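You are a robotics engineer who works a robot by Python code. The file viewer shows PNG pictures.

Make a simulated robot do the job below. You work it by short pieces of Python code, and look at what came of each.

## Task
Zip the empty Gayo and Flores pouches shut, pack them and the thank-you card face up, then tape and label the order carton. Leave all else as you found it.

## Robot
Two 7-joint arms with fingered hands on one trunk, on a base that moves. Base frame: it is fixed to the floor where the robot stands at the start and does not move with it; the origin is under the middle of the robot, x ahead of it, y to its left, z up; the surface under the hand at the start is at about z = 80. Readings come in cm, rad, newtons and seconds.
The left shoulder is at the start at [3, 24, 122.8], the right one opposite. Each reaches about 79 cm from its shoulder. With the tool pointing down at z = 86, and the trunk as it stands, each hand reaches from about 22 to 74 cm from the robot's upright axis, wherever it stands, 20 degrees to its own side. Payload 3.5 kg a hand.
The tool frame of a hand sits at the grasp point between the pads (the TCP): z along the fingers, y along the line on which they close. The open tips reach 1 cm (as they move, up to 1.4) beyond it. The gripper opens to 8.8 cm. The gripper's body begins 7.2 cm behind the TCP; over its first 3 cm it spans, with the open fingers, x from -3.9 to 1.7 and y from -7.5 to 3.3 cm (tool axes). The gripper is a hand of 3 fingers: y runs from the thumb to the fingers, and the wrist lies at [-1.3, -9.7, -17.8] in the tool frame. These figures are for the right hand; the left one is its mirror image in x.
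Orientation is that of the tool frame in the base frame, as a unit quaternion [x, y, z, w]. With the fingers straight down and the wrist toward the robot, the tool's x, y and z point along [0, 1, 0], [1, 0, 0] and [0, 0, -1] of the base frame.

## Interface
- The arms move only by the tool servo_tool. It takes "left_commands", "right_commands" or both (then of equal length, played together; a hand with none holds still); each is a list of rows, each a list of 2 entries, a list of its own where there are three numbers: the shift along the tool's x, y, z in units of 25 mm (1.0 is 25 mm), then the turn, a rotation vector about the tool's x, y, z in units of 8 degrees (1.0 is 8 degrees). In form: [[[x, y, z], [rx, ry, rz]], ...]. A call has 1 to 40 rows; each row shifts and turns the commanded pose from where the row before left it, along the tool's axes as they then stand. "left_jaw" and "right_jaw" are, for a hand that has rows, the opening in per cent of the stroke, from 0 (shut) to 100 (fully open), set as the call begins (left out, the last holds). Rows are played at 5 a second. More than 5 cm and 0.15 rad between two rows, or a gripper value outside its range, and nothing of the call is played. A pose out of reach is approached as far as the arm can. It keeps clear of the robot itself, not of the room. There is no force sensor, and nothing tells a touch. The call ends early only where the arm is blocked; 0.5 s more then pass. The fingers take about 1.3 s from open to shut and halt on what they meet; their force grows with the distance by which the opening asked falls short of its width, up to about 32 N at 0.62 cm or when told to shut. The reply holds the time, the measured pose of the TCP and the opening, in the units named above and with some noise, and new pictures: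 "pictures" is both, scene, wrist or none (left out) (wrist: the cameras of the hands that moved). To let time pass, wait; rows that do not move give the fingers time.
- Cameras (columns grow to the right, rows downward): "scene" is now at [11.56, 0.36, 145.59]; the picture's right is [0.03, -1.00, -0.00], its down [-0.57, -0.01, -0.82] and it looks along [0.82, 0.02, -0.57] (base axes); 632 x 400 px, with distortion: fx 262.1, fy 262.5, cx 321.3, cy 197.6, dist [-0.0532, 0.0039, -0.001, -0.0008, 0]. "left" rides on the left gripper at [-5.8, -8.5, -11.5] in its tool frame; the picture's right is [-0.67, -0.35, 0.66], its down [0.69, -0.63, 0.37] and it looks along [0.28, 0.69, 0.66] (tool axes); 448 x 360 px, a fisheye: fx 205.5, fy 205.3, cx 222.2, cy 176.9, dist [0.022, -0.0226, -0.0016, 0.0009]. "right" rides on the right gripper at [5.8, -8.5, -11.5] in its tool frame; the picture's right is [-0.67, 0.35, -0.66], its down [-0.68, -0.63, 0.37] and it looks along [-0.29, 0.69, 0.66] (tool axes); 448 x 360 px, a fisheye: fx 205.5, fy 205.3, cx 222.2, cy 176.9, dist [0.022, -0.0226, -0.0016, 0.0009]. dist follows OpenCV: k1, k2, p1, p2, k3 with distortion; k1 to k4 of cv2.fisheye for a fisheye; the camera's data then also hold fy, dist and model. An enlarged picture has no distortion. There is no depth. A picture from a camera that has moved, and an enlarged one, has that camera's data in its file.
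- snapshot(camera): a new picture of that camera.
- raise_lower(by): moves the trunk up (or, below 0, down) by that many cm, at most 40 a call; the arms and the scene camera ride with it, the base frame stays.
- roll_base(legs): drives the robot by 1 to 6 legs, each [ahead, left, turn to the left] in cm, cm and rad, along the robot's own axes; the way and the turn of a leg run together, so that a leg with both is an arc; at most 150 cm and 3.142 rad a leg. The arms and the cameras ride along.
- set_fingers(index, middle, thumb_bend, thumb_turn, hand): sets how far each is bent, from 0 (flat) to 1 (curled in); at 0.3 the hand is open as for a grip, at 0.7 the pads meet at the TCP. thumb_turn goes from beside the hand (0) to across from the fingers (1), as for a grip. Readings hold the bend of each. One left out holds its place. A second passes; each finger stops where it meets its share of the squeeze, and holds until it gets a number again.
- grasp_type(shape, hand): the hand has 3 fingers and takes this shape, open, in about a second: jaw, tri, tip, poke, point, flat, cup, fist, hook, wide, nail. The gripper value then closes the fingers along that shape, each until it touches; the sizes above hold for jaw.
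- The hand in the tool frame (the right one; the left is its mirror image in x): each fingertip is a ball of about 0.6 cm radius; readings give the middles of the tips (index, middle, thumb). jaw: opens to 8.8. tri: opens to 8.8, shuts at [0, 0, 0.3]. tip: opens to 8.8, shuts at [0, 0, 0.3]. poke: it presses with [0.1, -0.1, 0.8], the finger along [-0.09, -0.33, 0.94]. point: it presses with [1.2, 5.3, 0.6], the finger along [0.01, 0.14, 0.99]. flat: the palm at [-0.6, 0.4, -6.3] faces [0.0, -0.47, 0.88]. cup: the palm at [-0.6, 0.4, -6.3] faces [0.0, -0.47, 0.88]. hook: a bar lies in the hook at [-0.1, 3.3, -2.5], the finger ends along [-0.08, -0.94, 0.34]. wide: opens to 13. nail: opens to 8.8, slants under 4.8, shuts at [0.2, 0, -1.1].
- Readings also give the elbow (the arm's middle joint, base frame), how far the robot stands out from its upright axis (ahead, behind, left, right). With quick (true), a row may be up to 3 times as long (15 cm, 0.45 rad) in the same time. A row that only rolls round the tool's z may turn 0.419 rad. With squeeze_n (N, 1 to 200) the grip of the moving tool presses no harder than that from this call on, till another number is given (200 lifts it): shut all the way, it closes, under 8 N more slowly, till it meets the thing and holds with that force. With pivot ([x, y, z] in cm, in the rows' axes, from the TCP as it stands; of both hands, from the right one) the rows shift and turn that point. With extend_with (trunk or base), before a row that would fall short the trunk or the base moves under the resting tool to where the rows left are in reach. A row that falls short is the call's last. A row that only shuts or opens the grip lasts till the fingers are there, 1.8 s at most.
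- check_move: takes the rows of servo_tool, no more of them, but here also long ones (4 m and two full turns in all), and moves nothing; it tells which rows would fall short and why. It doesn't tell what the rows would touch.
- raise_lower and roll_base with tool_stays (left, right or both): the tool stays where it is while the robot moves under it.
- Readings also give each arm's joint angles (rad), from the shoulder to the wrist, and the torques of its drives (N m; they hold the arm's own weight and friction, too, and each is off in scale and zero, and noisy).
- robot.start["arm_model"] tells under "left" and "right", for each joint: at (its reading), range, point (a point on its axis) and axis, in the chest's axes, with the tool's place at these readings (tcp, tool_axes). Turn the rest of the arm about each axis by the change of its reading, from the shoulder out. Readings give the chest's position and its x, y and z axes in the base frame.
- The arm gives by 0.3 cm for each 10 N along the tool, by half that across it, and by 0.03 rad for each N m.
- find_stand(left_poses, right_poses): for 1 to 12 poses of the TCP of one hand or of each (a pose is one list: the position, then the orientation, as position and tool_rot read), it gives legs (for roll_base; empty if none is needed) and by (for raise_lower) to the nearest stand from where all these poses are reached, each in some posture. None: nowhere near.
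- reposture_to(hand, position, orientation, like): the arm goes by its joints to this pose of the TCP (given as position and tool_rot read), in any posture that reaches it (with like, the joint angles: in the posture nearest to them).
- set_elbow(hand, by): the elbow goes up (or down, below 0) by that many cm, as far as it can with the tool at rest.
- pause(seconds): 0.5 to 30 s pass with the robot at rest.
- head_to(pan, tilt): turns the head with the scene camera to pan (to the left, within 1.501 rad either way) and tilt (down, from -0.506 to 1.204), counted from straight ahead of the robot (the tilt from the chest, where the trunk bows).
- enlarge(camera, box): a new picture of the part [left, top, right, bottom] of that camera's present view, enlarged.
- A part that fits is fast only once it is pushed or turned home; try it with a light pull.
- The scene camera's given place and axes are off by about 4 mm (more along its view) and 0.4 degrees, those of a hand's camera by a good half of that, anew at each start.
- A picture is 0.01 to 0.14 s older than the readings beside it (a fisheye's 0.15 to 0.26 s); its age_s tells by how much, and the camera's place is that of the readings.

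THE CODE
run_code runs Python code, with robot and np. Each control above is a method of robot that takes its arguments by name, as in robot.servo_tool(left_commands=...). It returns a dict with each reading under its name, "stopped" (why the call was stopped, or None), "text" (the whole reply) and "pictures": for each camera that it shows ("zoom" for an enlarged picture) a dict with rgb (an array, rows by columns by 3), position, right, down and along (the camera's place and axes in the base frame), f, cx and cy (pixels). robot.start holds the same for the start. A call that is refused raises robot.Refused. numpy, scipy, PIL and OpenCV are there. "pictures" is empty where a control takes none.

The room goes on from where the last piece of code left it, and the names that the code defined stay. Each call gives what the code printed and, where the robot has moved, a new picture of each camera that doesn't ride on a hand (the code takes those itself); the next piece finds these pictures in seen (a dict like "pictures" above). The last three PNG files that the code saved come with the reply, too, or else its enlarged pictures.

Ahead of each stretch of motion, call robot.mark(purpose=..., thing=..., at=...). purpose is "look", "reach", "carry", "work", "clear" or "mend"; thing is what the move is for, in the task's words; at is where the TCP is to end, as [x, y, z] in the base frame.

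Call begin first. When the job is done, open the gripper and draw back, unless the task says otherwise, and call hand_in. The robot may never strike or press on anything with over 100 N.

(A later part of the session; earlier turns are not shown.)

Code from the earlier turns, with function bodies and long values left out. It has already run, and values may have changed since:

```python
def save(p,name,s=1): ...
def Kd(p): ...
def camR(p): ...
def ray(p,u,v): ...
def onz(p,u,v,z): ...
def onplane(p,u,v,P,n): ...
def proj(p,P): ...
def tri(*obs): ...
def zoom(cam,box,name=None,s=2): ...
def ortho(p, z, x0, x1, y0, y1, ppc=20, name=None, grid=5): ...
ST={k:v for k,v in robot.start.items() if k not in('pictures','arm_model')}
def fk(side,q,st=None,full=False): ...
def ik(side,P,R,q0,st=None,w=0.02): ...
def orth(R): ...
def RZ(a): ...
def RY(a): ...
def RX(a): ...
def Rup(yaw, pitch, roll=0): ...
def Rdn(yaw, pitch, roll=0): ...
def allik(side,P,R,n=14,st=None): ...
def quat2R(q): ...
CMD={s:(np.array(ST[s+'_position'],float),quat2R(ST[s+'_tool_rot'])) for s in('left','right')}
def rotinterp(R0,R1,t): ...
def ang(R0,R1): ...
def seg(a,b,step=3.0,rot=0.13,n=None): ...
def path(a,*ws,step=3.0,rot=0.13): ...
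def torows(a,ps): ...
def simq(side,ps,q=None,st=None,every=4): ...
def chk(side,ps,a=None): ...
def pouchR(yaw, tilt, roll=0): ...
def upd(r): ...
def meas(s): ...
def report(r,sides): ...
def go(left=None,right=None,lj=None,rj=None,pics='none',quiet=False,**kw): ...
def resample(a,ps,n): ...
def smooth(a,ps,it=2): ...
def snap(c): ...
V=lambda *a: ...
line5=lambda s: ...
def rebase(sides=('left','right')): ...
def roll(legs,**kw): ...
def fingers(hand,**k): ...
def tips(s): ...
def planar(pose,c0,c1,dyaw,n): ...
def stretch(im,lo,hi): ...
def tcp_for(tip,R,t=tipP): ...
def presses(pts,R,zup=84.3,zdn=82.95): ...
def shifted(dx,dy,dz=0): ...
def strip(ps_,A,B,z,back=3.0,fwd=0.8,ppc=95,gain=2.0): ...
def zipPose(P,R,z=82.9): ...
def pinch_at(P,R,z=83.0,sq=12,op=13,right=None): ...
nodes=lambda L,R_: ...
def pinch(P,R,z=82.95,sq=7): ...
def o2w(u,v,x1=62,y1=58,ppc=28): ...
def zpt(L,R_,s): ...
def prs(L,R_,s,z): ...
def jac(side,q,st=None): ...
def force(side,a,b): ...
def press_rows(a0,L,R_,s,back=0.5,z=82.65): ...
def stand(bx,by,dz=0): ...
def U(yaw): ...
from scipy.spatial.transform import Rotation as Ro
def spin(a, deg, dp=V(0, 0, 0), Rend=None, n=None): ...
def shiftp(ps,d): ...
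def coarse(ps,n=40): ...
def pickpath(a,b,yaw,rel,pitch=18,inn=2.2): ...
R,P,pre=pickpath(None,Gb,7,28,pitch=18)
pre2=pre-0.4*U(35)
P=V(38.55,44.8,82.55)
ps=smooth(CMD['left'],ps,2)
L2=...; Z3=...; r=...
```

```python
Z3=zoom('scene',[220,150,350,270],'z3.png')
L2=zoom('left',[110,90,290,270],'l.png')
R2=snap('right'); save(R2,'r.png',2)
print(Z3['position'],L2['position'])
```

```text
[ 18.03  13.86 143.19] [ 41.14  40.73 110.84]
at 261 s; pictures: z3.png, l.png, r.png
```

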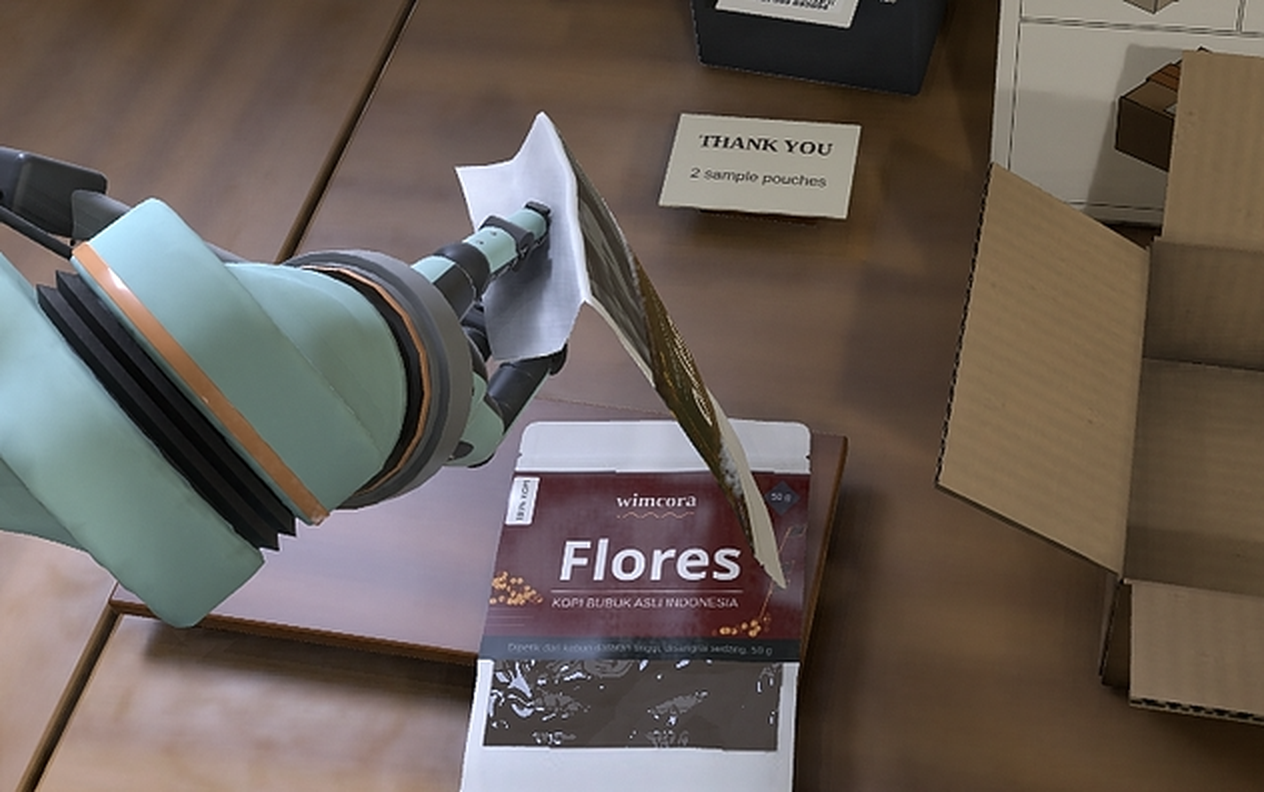

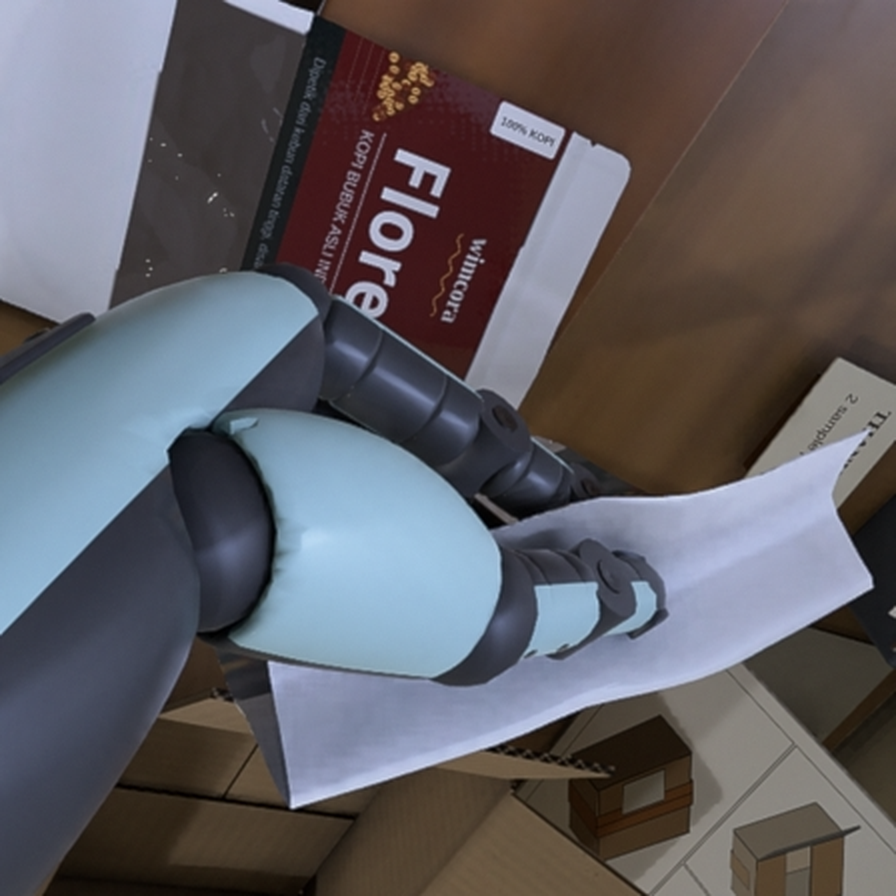

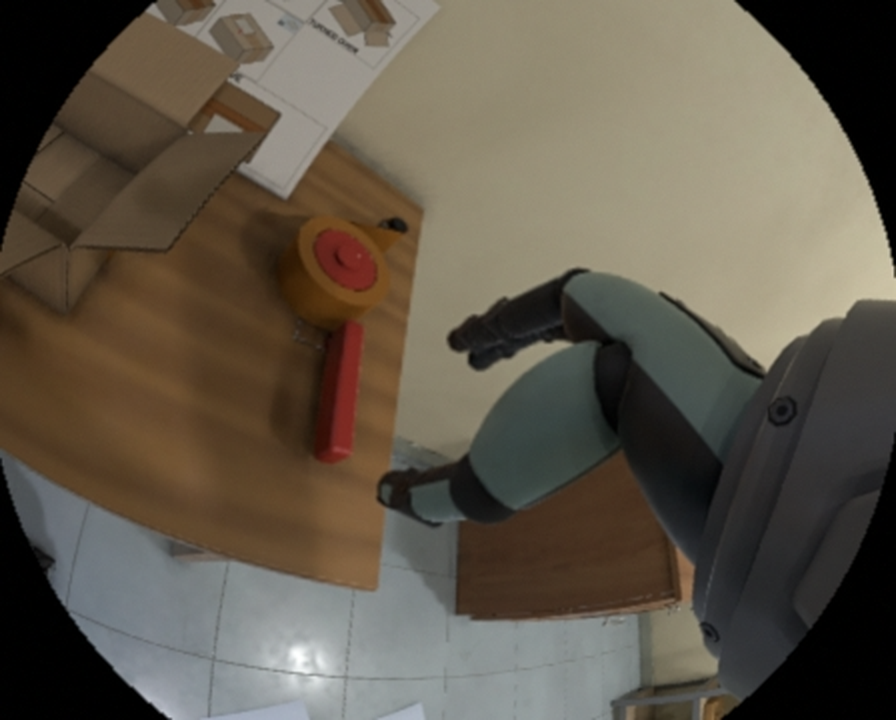

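```python
pts={}
for n,a_,b_ in (('foldL',(872,590),(541,113)),('foldR',(292,806),(587,302)),('cornerL',(866,433),(456,167))):
    pts[n],e=tri((L2,*a_),(Z3,*b_)); print(n,pts[n],e)
p0,R0=meas('left')
for n in pts: print(n,R0.T@(pts[n]-p0))
d=pts['foldL']-pts['foldR']; print(np.linalg.norm(d),np.degrees(np.arctan2(d[1],d[0]))-90, np.degrees(np.arcsin(d[2]/np.linalg.norm(d))))
# hanging corner: on its ray, 14.5 from the fold's right end
o,dr=Z3['position'],ray(Z3,784,588)
dr=dr[1] if isinstance(dr,tuple) else dr
for t in np.arange(55,72,1.5):
    X=np.array(o)+t*dr/np.linalg.norm(dr); print(t,X,round(np.linalg.norm(X-pts['foldR']),1))
```

```text
foldL [ 56.23  36.36 100.04] 0.1
foldR [ 46.42  30.57 103.21] 0.03
cornerL [53.85 38.8  99.13] 0.1
foldL [-2.72 -0.47  5.56]
foldR [ 3.88 -2.02 -4.13]
cornerL [-4.94  0.9   3.18]
11.830216457942788 -59.42166417622309 -15.543793926965266
55.0 [42.79 23.87 95.11] 11.1
56.5 [43.47 24.14 93.8 ] 11.8
58.0 [44.15 24.42 92.49] 12.6
59.5 [44.82 24.69 91.18] 13.5
61.0 [45.5  24.96 89.87] 14.5
62.5 [46.17 25.24 88.56] 15.6
64.0 [46.85 25.51 87.24] 16.8
65.5 [47.52 25.78 85.93] 18.0
67.0 [48.2  26.06 84.62] 19.2
68.5 [48.87 26.33 83.31] 20.5
70.0 [49.55 26.6  82.  ] 21.8
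71.5 [50.22 26.87 80.69] 23.1
at 261 s; pictures: none, as the robot has not moved
```

```python
def RA(axis,deg): return Ro.from_rotvec(np.array(axis,float)/np.linalg.norm(axis)*np.radians(deg)).as_matrix()
R0=CMD['left'][1]
R1=RZ(-24)@RA(U(-59),13)@R0
ps=path(CMD['left'],(V(54.5,33,106),rotinterp(R0,R1,.3)),(V(57.5,25,109),rotinterp(R0,R1,.6)),(V(58.6,10,108.5),R1),(V(59,1,106),R1),(V(59.2,-1,103),R1,1.5),step=2.6,rot=.1)
ps=smooth(CMD['left'],ps,3)
r=chk('left',ps)
if 'every row' in r['text']:
    r=go(left=ps,pics='both')
    Z3=zoom('scene',[340,130,500,280],'z3.png')
    L2=zoom('left',[110,90,310,290],'l.png')
    R2=snap('right'); save(R2,'r.png',2); print(tips('left'),ST['left_bend'])
```

```text
every row is in reach
left fingertips at the last pose, as now bent (base frame): [[59.8, -0.5, 102.5], [59.0, -1.8, 103.1], [59.5, -0.9, 103.2]]
t 269.0 stopped: None
  left [ 59.15  -0.88 102.89] err [-0.05  0.12 -0.11] rot [0.16 0.2  0.17] w 0.0 q [ 1.51  0.29 -1.55  1.68  0.84 -1.42 -1.26]
[[ 59.7   -0.59 102.43]
 [ 58.84  -1.98 102.95]
 [ 59.41  -0.98 103.28]] [0.68, 0.72, 0.7, 1.0]
at 270 s; pictures: scene, z3.png, l.png, r.png
```

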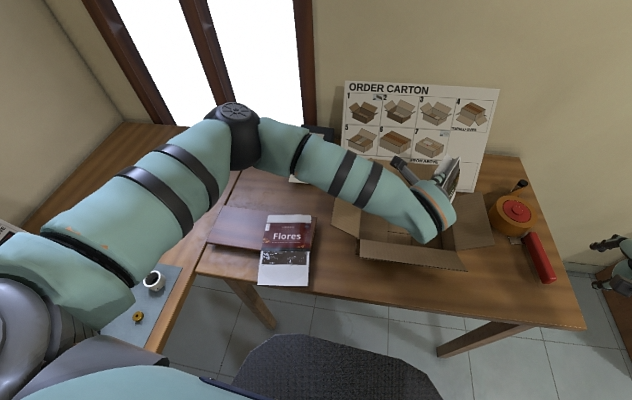

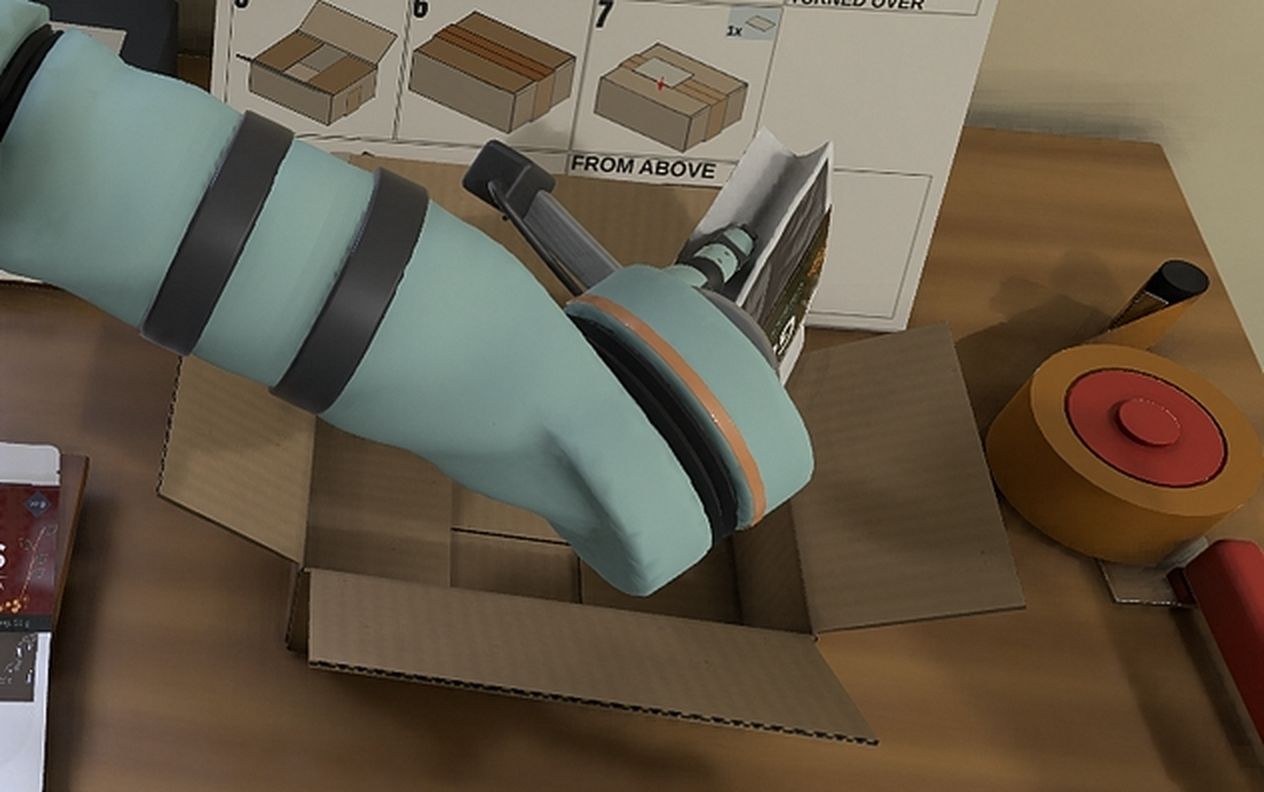

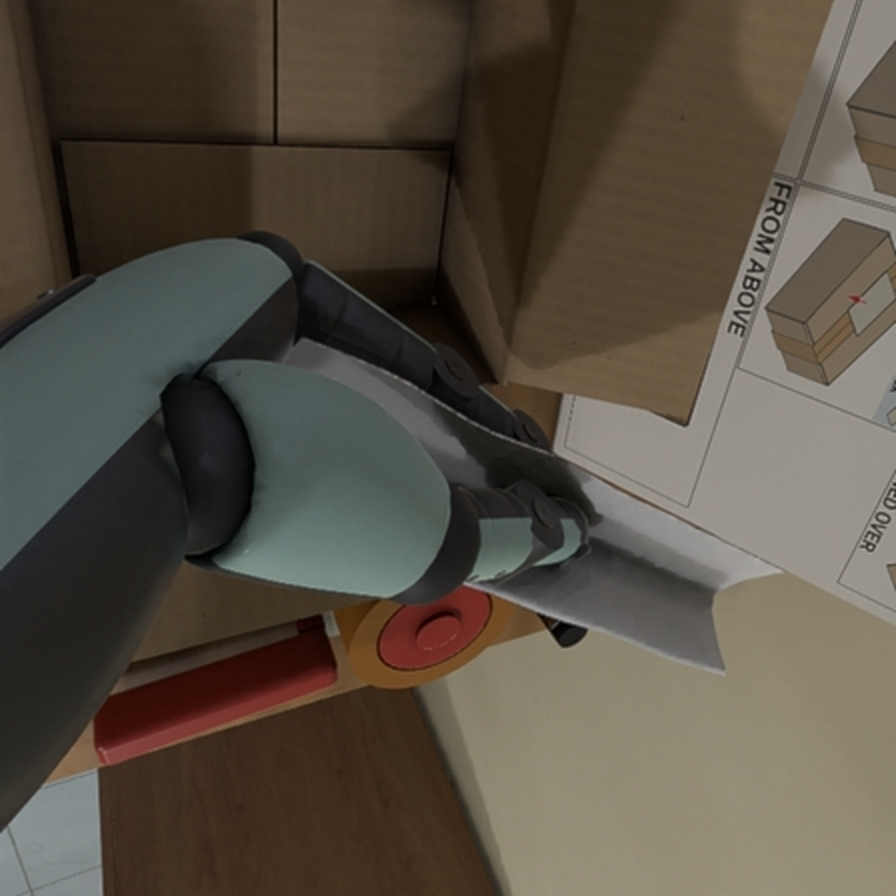

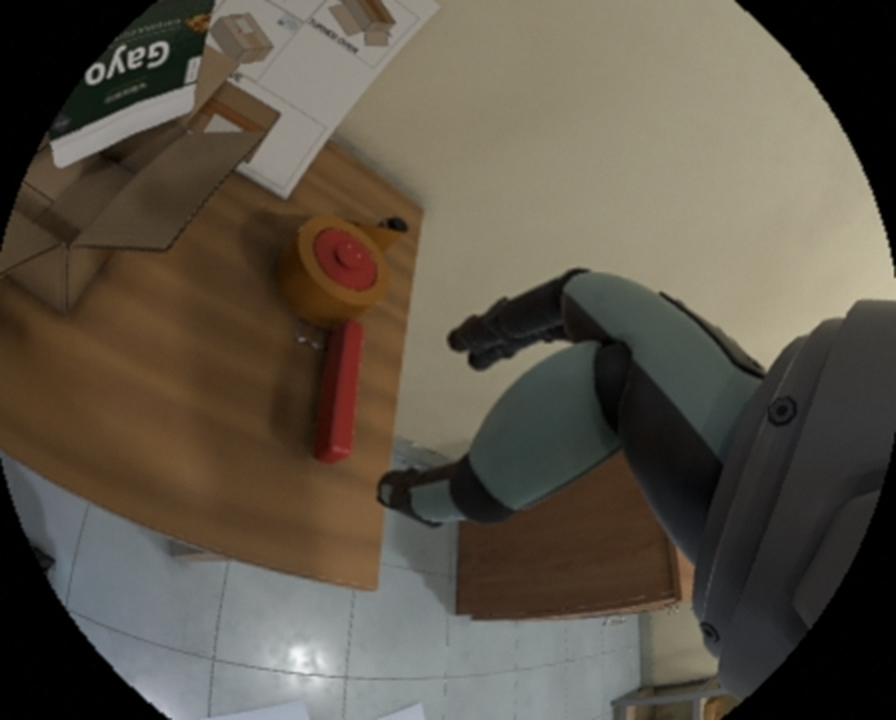

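```python
pts={}
for n,a_,b_ in (('foldL',(724,675),(831,142)),('cornerL',(783,572),(764,127))):
    pts[n],e=tri((L2,*a_),(Z3,*b_)); print(n,pts[n],e)
def onray(p,u,v,X,d):
    o=np.array(p['position']); dr=ray(p,u,v); dr=dr[1] if isinstance(dr,tuple) else dr; dr=dr/np.linalg.norm(dr)
    b=dr@(o-X); c=(o-X)@(o-X)-d*d; D=b*b-c
    return [o+t*dr for t in(-b-np.sqrt(max(D,0)),-b+np.sqrt(max(D,0)))],D
print('cornerR',onray(L2,296,342,pts['cornerL'],11.8))
print('zipL',onray(R2,195/2,108/2,pts['foldL'],14.3))
zl=onray(R2,195/2,108/2,pts['foldL'],14.3)[0]
for z_ in zl: print('zipR',onray(R2,57/2,168/2,z_,11.8))
print(tri((R2,195/2,108/2),(Z3,805,330)), tri((R2,57/2,168/2),(Z3,785,385)))
Z4=zoom('scene',[410,140,490,220],'z3.png')
R3=zoom('right',[15,0,135,120],'r.png')
L3=zoom('left',[110,90,310,290],'l.png')
```

```text
foldL [ 63.48  -3.9  105.68] 0.26
cornerL [ 64.7   -1.65 104.99] 0.22
cornerR ([array([ 54.21,   2.42, 101.42]), array([54.88,  1.02, 99.01])], np.float64(2.06802262085219))
zipL ([array([ 54.69, -13.33,  99.5 ]), array([65.28, -8.59, 92.3 ])], np.float64(46.61983886573421))
zipR ([array([ 43.71, -14.99, 103.48]), array([53.61, -5.21, 91.01])], np.float64(87.344989595203))
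zipR ([array([54.63, -4.21, 89.73]), array([56.36, -2.5 , 87.54])], np.float64(2.682359401056374))
(array([66.41, -8.17, 91.68]), np.float64(0.14)) (array([56.02, -5.45, 93.91]), np.float64(3.7))
at 274 s; pictures: z3.png, r.png, l.png
```

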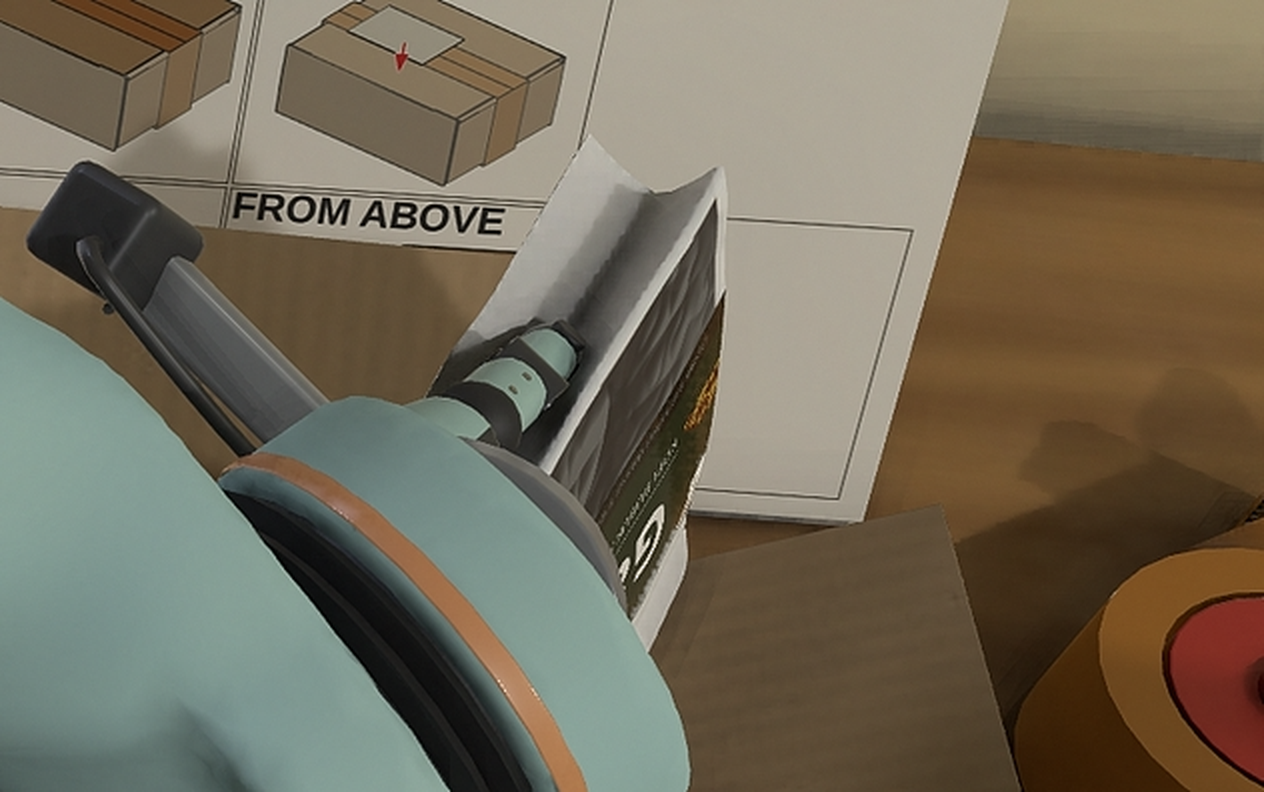

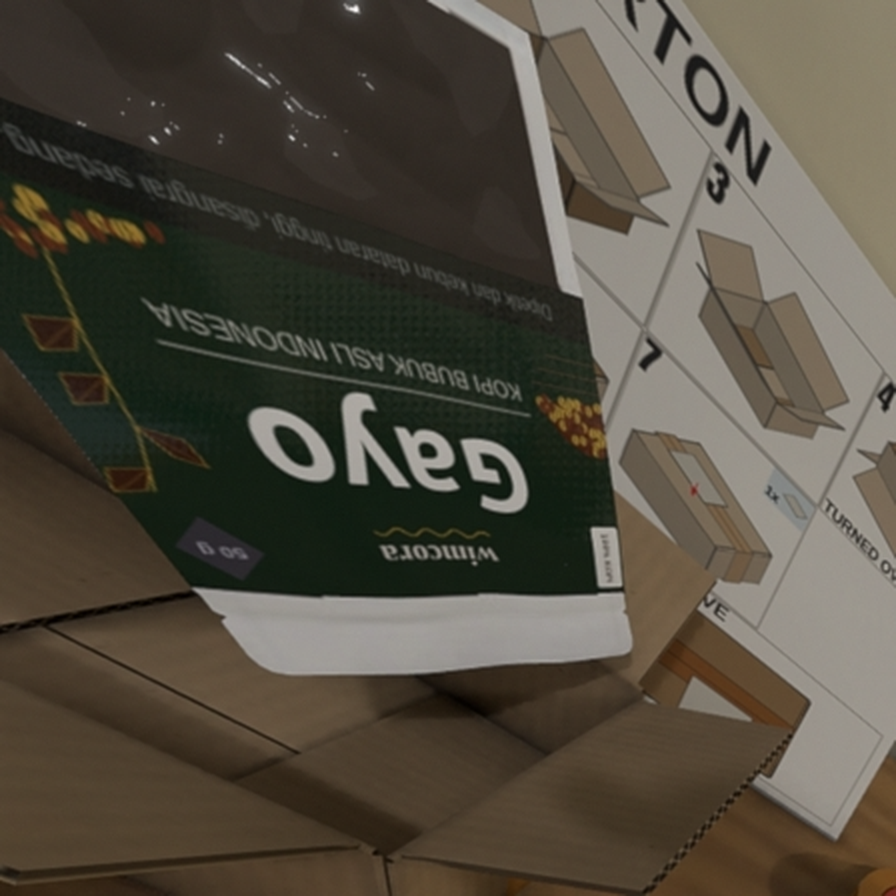

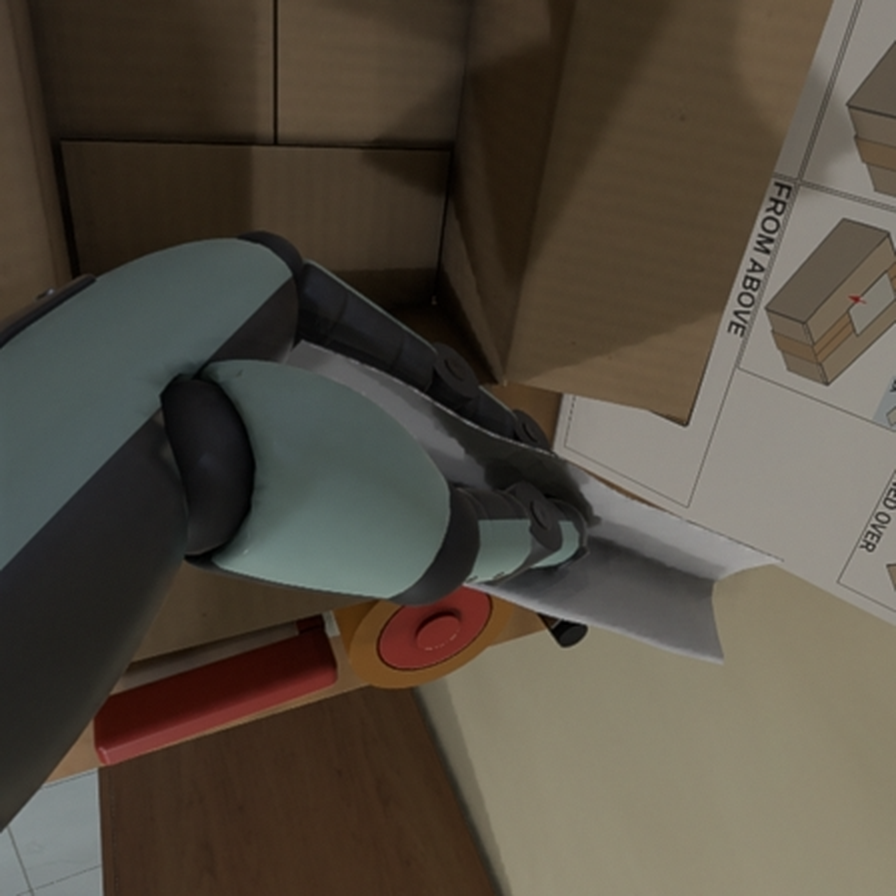

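```python
Rn=CMD['left'][1]
R2_=RZ(25)@RA(U(69),17)@Rn
CC=V(58.6,2.8,0); cy=4.5
def cw(x,y,z): return CC+U(cy)*x+U(cy+90)*y+V(0,0,z)
def Rl(rho,pi): return RA(U(cy+90),pi)@RA(U(cy),rho)@R2_
def lay(phi,r,y0=-10.0,x=0): return cw(x,y0+r*np.cos(np.radians(phi)),80.7+r*np.sin(np.radians(phi)))
ps=path(CMD['left'],(cw(0,-3.2,101.5),rotinterp(Rn,R2_,.75)),(cw(0,-3.9,98.5),R2_),(lay(67,14.1),R2_),step=1.5,rot=.09)
ps+=path(ps[-1],(lay(55,14.6),Rl(8,2)),(lay(43,15.3),Rl(18,7)),step=1.3,rot=.08)
ps=smooth(CMD['left'],ps,1)
r=chk('left',ps+path(ps[-1],(lay(26,16.1),Rl(30,22))))
if 'every row' in r['text']:
    r=go(left=ps,pics='both')
    Z3=zoom('scene',[340,160,480,280],'z3.png')
    save(r['pictures']['left'],'l.png',2); PL=r['pictures']['left']
    R3=zoom('right',[15,10,135,130],'r.png'); print(tips('left'),ST['left_bend'])
```

```text
every row is in reach
left fingertips at the last pose, as now bent (base frame): [[58.4, 8.1, 87.3], [58.2, 6.5, 87.1], [58.6, 7.4, 87.7]]
t 281.8 stopped: None
  left [58.56  4.17 90.92] err [ 0.05  0.18 -0.21] rot [-0.19  0.37  0.1 ] w 0.0 q [ 1.42 -0.01 -1.55  1.14  1.43 -1.82 -1.25]
[[58.85  4.72 90.59]
 [58.71  3.08 90.59]
 [58.8   4.22 91.04]] [0.69, 0.72, 0.7, 1.0]
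at 283 s; pictures: scene, z3.png, l.png, r.png
```

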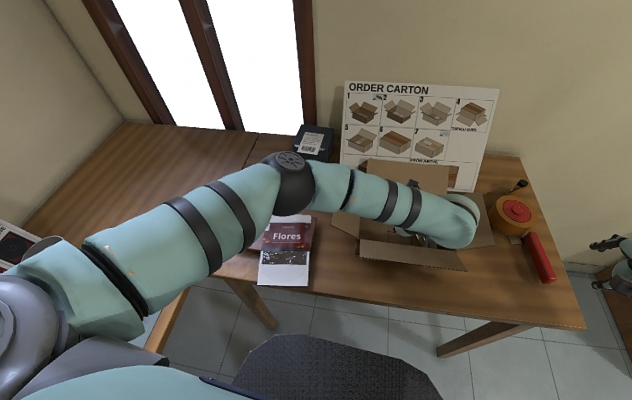

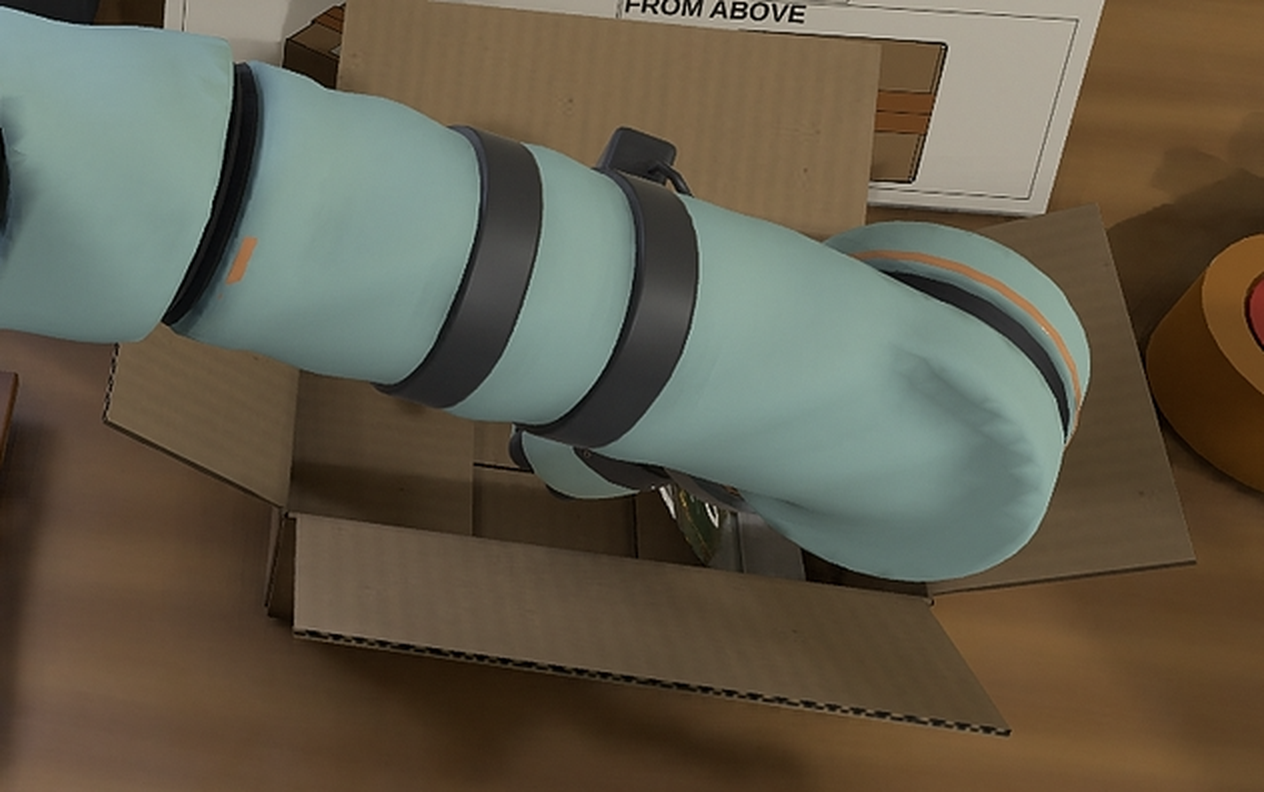

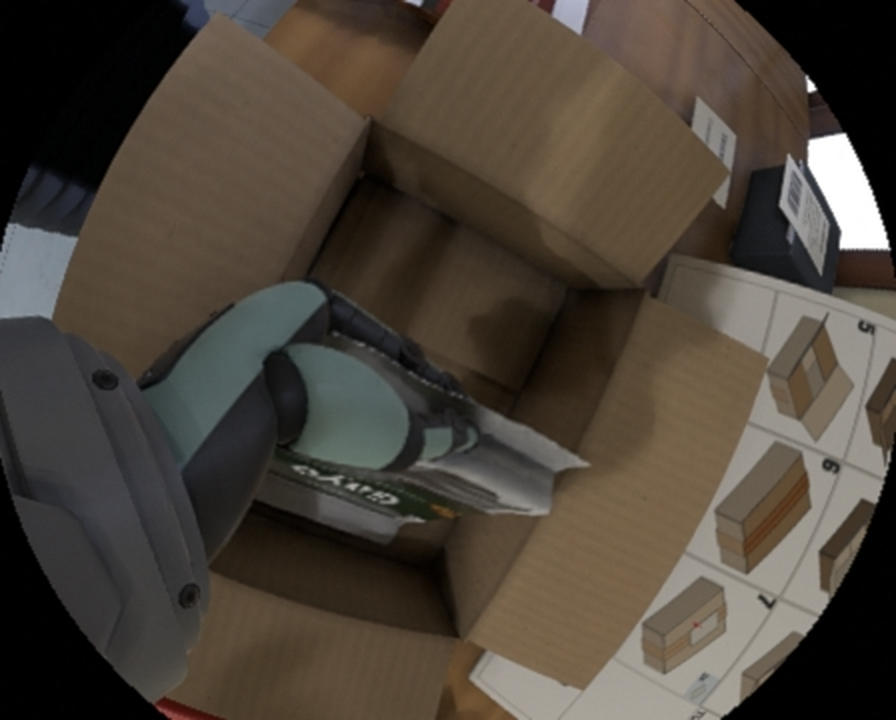

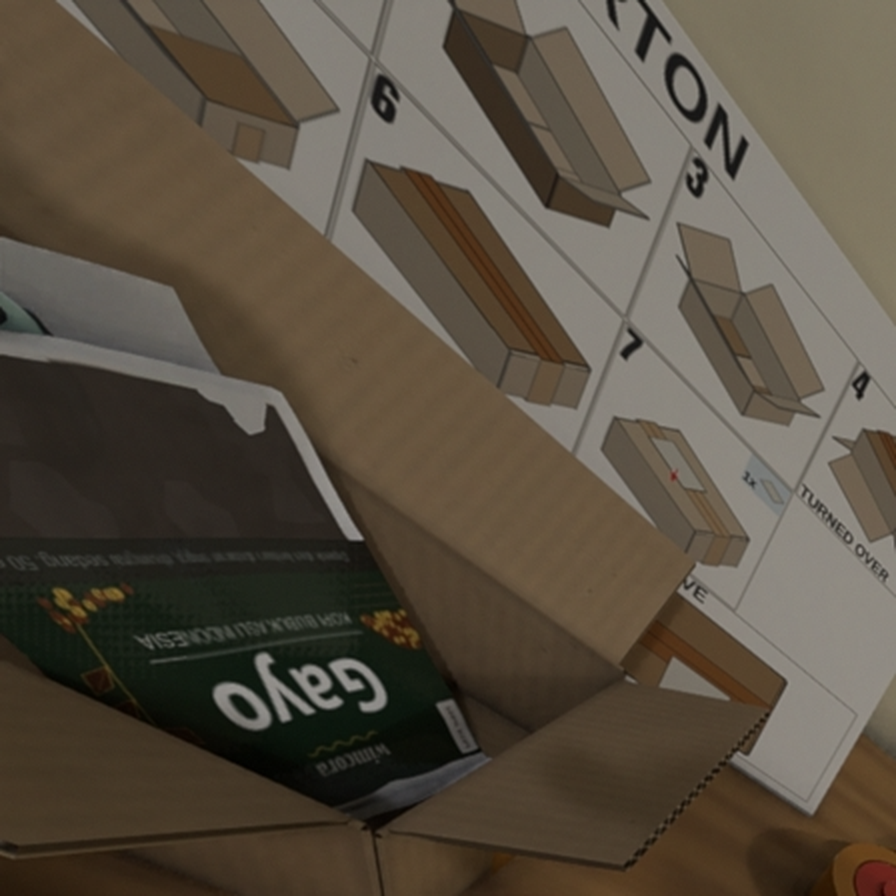

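```python
HP=np.array([[x,y,z] for x,y,z in [(-1.1,2.2,0),(1.5,2.2,0),(-1.2,3.0,-2),(1.6,3.0,-2),(-1.3,3.9,-4.2),(1.7,3.9,-4.2),(-1.7,3.8,-6),(2.2,3.8,-6),(-1.8,3.3,-7.5),(2.4,3.3,-7.5),(-1.8,1.5,-10),(3.0,1.5,-10),(-1.7,-7.5,-9),(3.9,-7.5,-9),(3.9,-3,-10),(-1.5,-4.5,-3),(1.5,-4.5,-3),(0,-2.2,0),(-7.5,-8.5,-11.5)]])
def cl(p,R,HP=HP):
    W=(p+HP@R.T)-CC; x=W@U(cy); y=W@U(cy+90); z=W[:,2]; out=[]
    for a,b,c in zip(x,y,z):
        dx=abs(a)-7.7; dy=abs(b)-11.2
        if dx<0 and dy<0:
            out.append(min(c-80.7,np.hypot(max(dx,dy),max(0,c-88))))
        else:
            d=max(dx,dy); out.append((c-88-0.7*min(d,6.6))*.82)
    i=int(np.argmin(out)); return round(out[i],1),i
ps=path(CMD['left'],(lay(34,15.8),Rl(22,15)),(lay(26,16.1),Rl(26,24)),step=1.2,rot=.08)
e=ps[-1]
p2=path(e,(e[0]+cw(0,2.2,0.8)-CC,Rl(30,28)),(e[0]+cw(-0.5,3.8,4)-CC,Rl(24,26)),(e[0]+cw(-1.5,5,9)-CC,Rl(8,15)),step=1.6)
print([cl(*q) for q in ps]); print([cl(*q) for q in p2])
r=chk('left',ps+p2)
if 'every row' in r['text'] and min(cl(*q)[0] for q in ps+p2)>0.3:
    r=go(left=ps)
    robot.mark(purpose='clear',thing='Gayo pouch',at=list(p2[-1][0]))
    r=go(left=[e],lj=22)
    r=go(left=p2,pics='both')
    Z3=zoom('scene',[340,160,480,280],'z3.png')
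    save(r['pictures']['left'],'l.png',2); PL=r['pictures']['left']
```

```text
[(np.float64(1.6), 7), (np.float64(1.4), 7), (np.float64(1.2), 7), (np.float64(1.0), 7), (np.float64(0.8), 7), (np.float64(0.6), 7)]
[(np.float64(1.2), 7), (np.float64(1.9), 7), (np.float64(2.0), 0), (np.float64(2.2), 0), (np.float64(2.9), 0), (np.float64(3.9), 0), (np.float64(4.6), 2), (np.float64(5.3), 2), (np.float64(6.0), 2)]
every row is in reach
left fingertips at the last pose, as now bent (base frame): [[56.5, 12.8, 96.2], [56.6, 11.3, 96.6], [56.7, 12.3, 96.7]]
t 287.8 stopped: None
  left [58.22  7.38 87.59] err [-0.03  0.12 -0.17] rot [ 0.16  0.21 -0.07] w 0.0 q [ 1.37 -0.01 -1.49  0.96  1.64 -1.89 -1.57]
t 288.8 stopped: None
  left [58.23  7.37 87.61] err [-0.02  0.11 -0.15] rot [0.01 0.14 0.03] w 1.92 q [ 1.37 -0.01 -1.49  0.96  1.64 -1.89 -1.57]
t 291.1 stopped: None
  left [56.3  12.24 96.64] err [-0.06  0.12 -0.12] rot [-0.07  0.32  0.07] w 1.94 q [ 1.4   0.42 -1.41  1.69  1.59 -1.87 -1.14]
at 291 s; pictures: scene, z3.png, l.png
```

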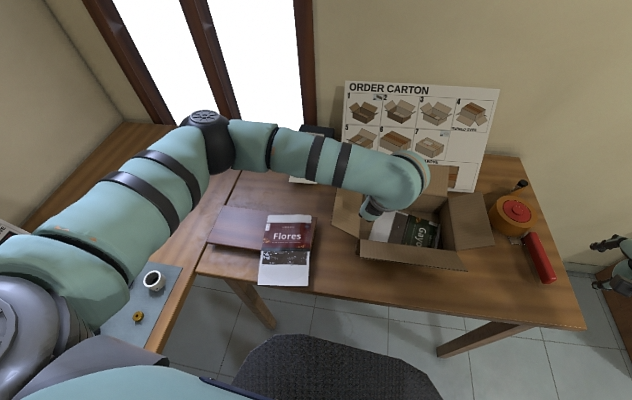

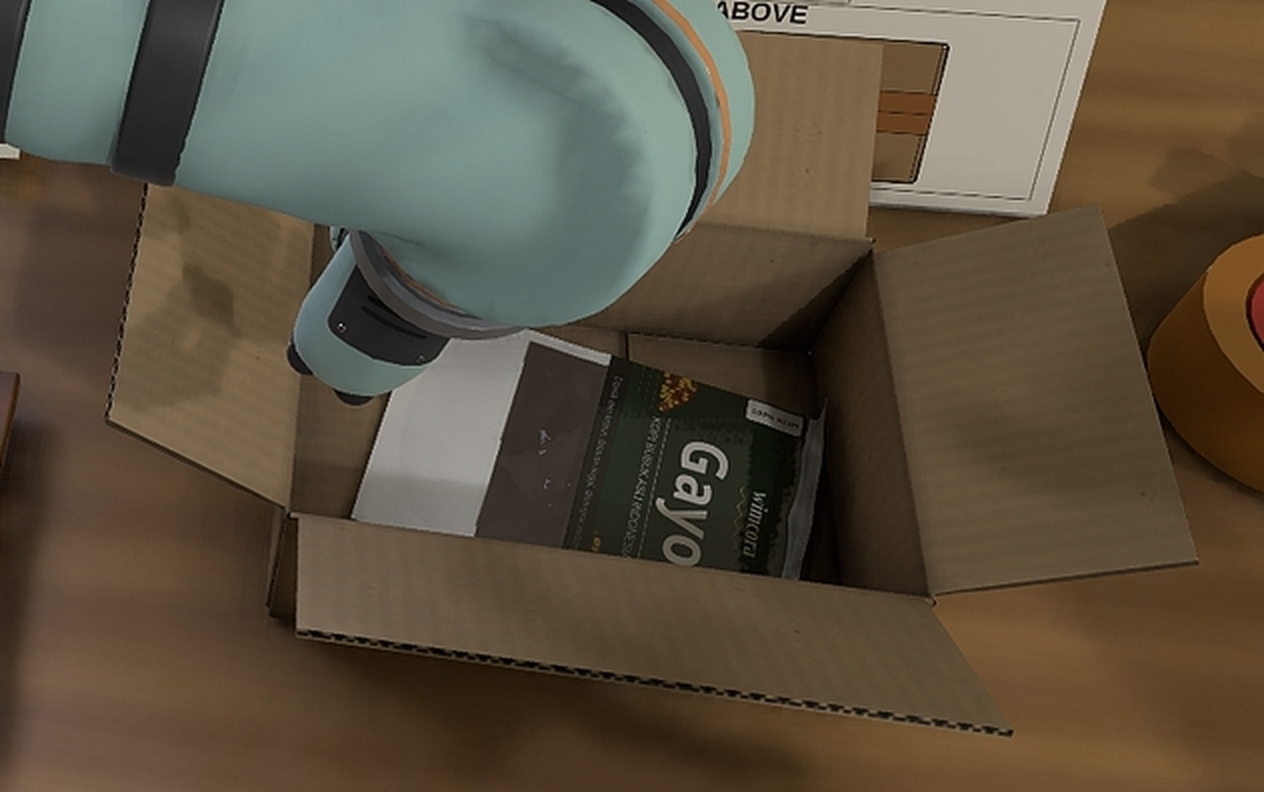

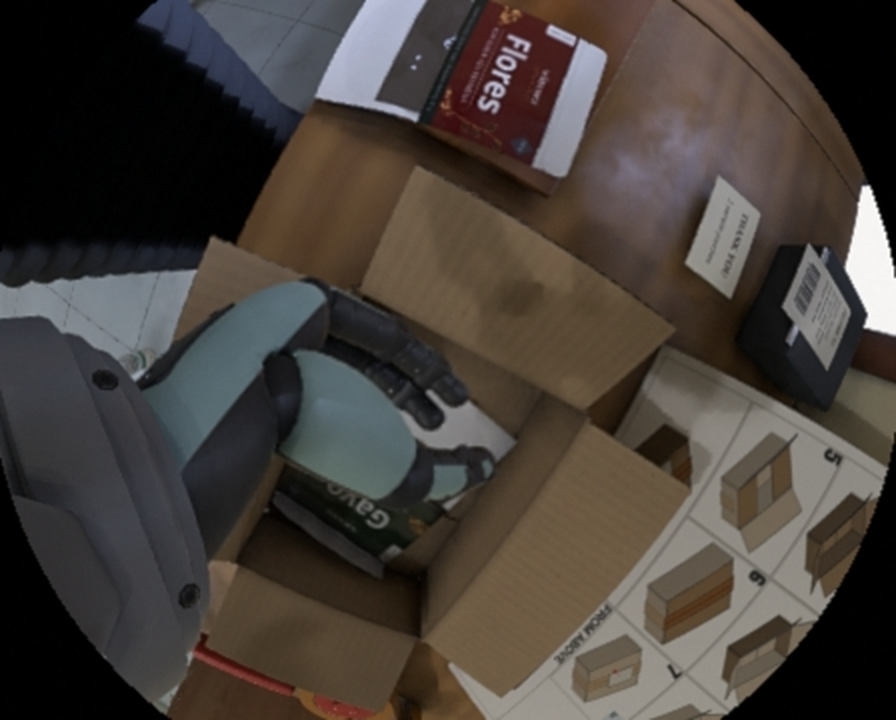

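```python
Z4=zoom('scene',[400,205,460,255],'z4.png')
L3=zoom('left',[120,215,230,315],'l.png')
ortho(Z3,80.9,46,72,-14,20,ppc=28,name='o1.png',grid=2)
```

```text
at 291 s; pictures: z4.png, l.png, o1.png
```

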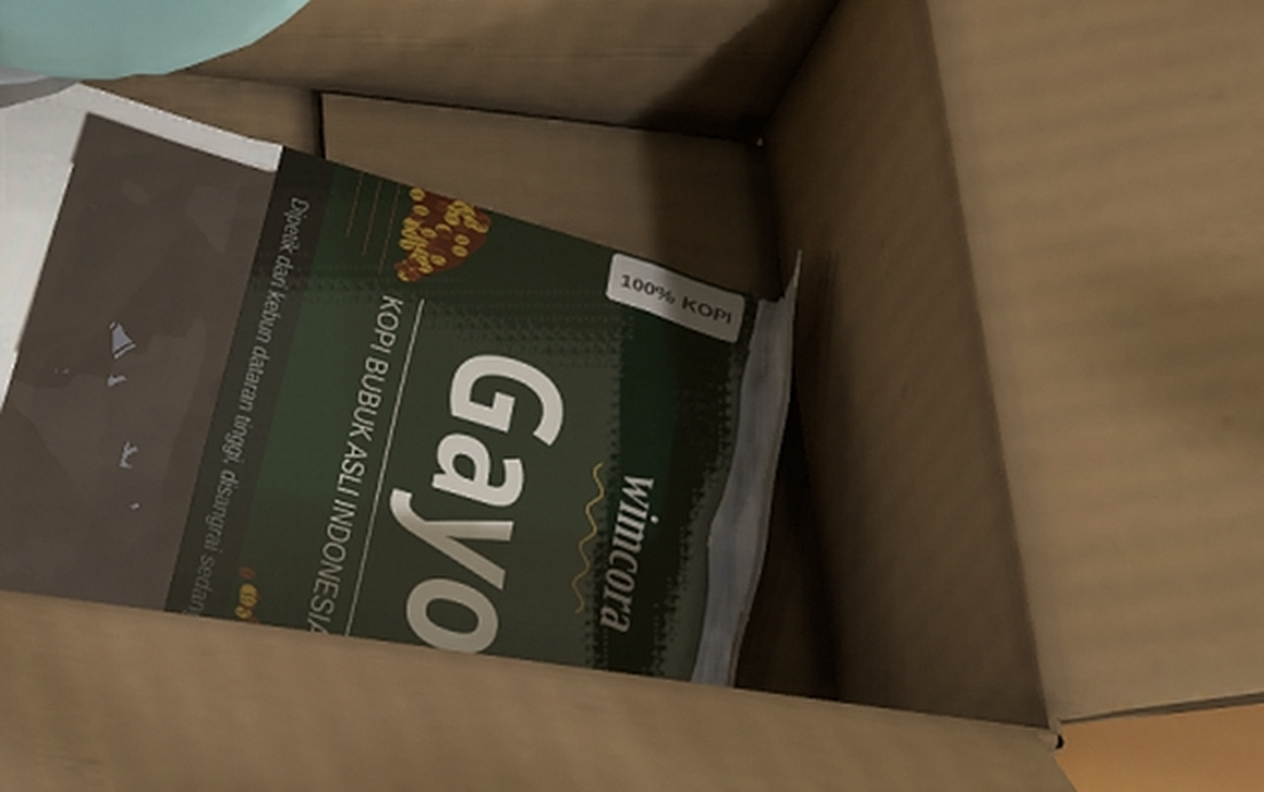

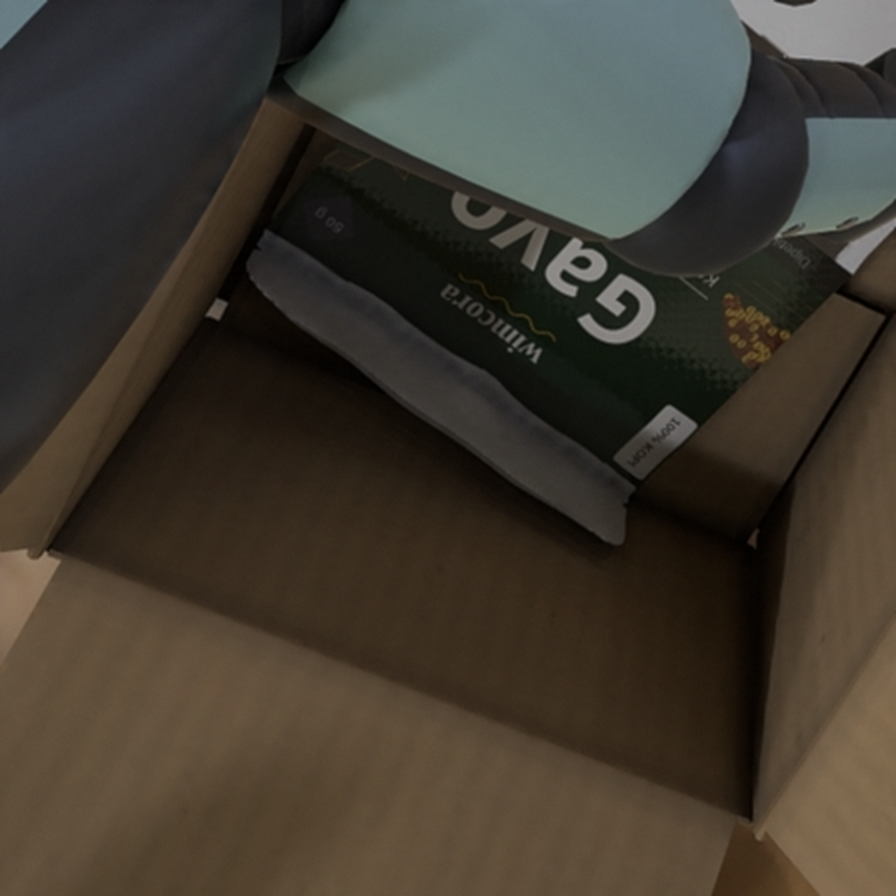

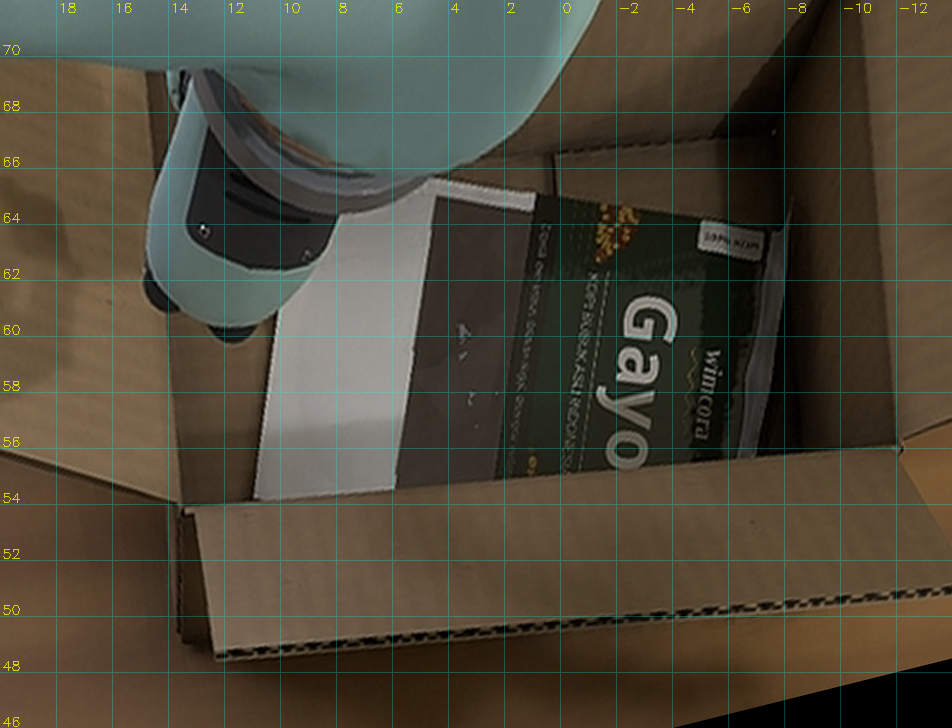

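```python
Fb=V(37.05,28.95,82.35)
R,P,pre=pickpath(None,Fb,16,24,pitch=24,inn=2.1)
pre=P-4.2*U(40)
ps=path(CMD['left'],(V(52,17,98.5),Rup(8,25,8)),(V(43,25,96),Rup(28,24)),(V(36.2,26.6,88.5),R),(pre+V(-0.2,0,2.5),R),step=3)
ps=smooth(CMD['left'],ps,2); ps+=path(ps[-1],(pre,R),step=1.3)
print([cl(*q)[0] for q in ps[:8]])
r=chk('left',ps+path(ps[-1],(P,R)))
if 'every row' in r['text']:
    robot.mark(purpose='reach',thing='Flores pouch',at=list(P))
    r=go(left=ps,lj=15,pics='wrist')
    print(tips('left'))
    L2=zoom('left',[130,90,350,310],'l.png')
    Z3=zoom('scene',[220,195,350,305],'z3.png')
```

```text
[np.float64(5.4), np.float64(4.8), np.float64(4.0), np.float64(2.9), np.float64(2.4), np.float64(1.9), np.float64(1.4), np.float64(0.7)]
every row is in reach
left fingertips at the last pose, as now bent (base frame): [[38.4, 29.8, 80.7], [39.3, 28.7, 80.7], [39.7, 30.3, 83.6]]
t 294.6 stopped: None
  left [35.76 26.82 82.26] err [-0.09 -0.01 -0.09] rot [ 0.17  0.26 -0.01] w 1.53 q [ 1.19  0.43 -1.97  2.11  1.36 -2.06  0.43]
[[35.19 27.06 81.09]
 [36.15 25.95 80.88]
 [36.33 27.2  83.35]]
at 295 s; pictures: scene, l.png, z3.png
```

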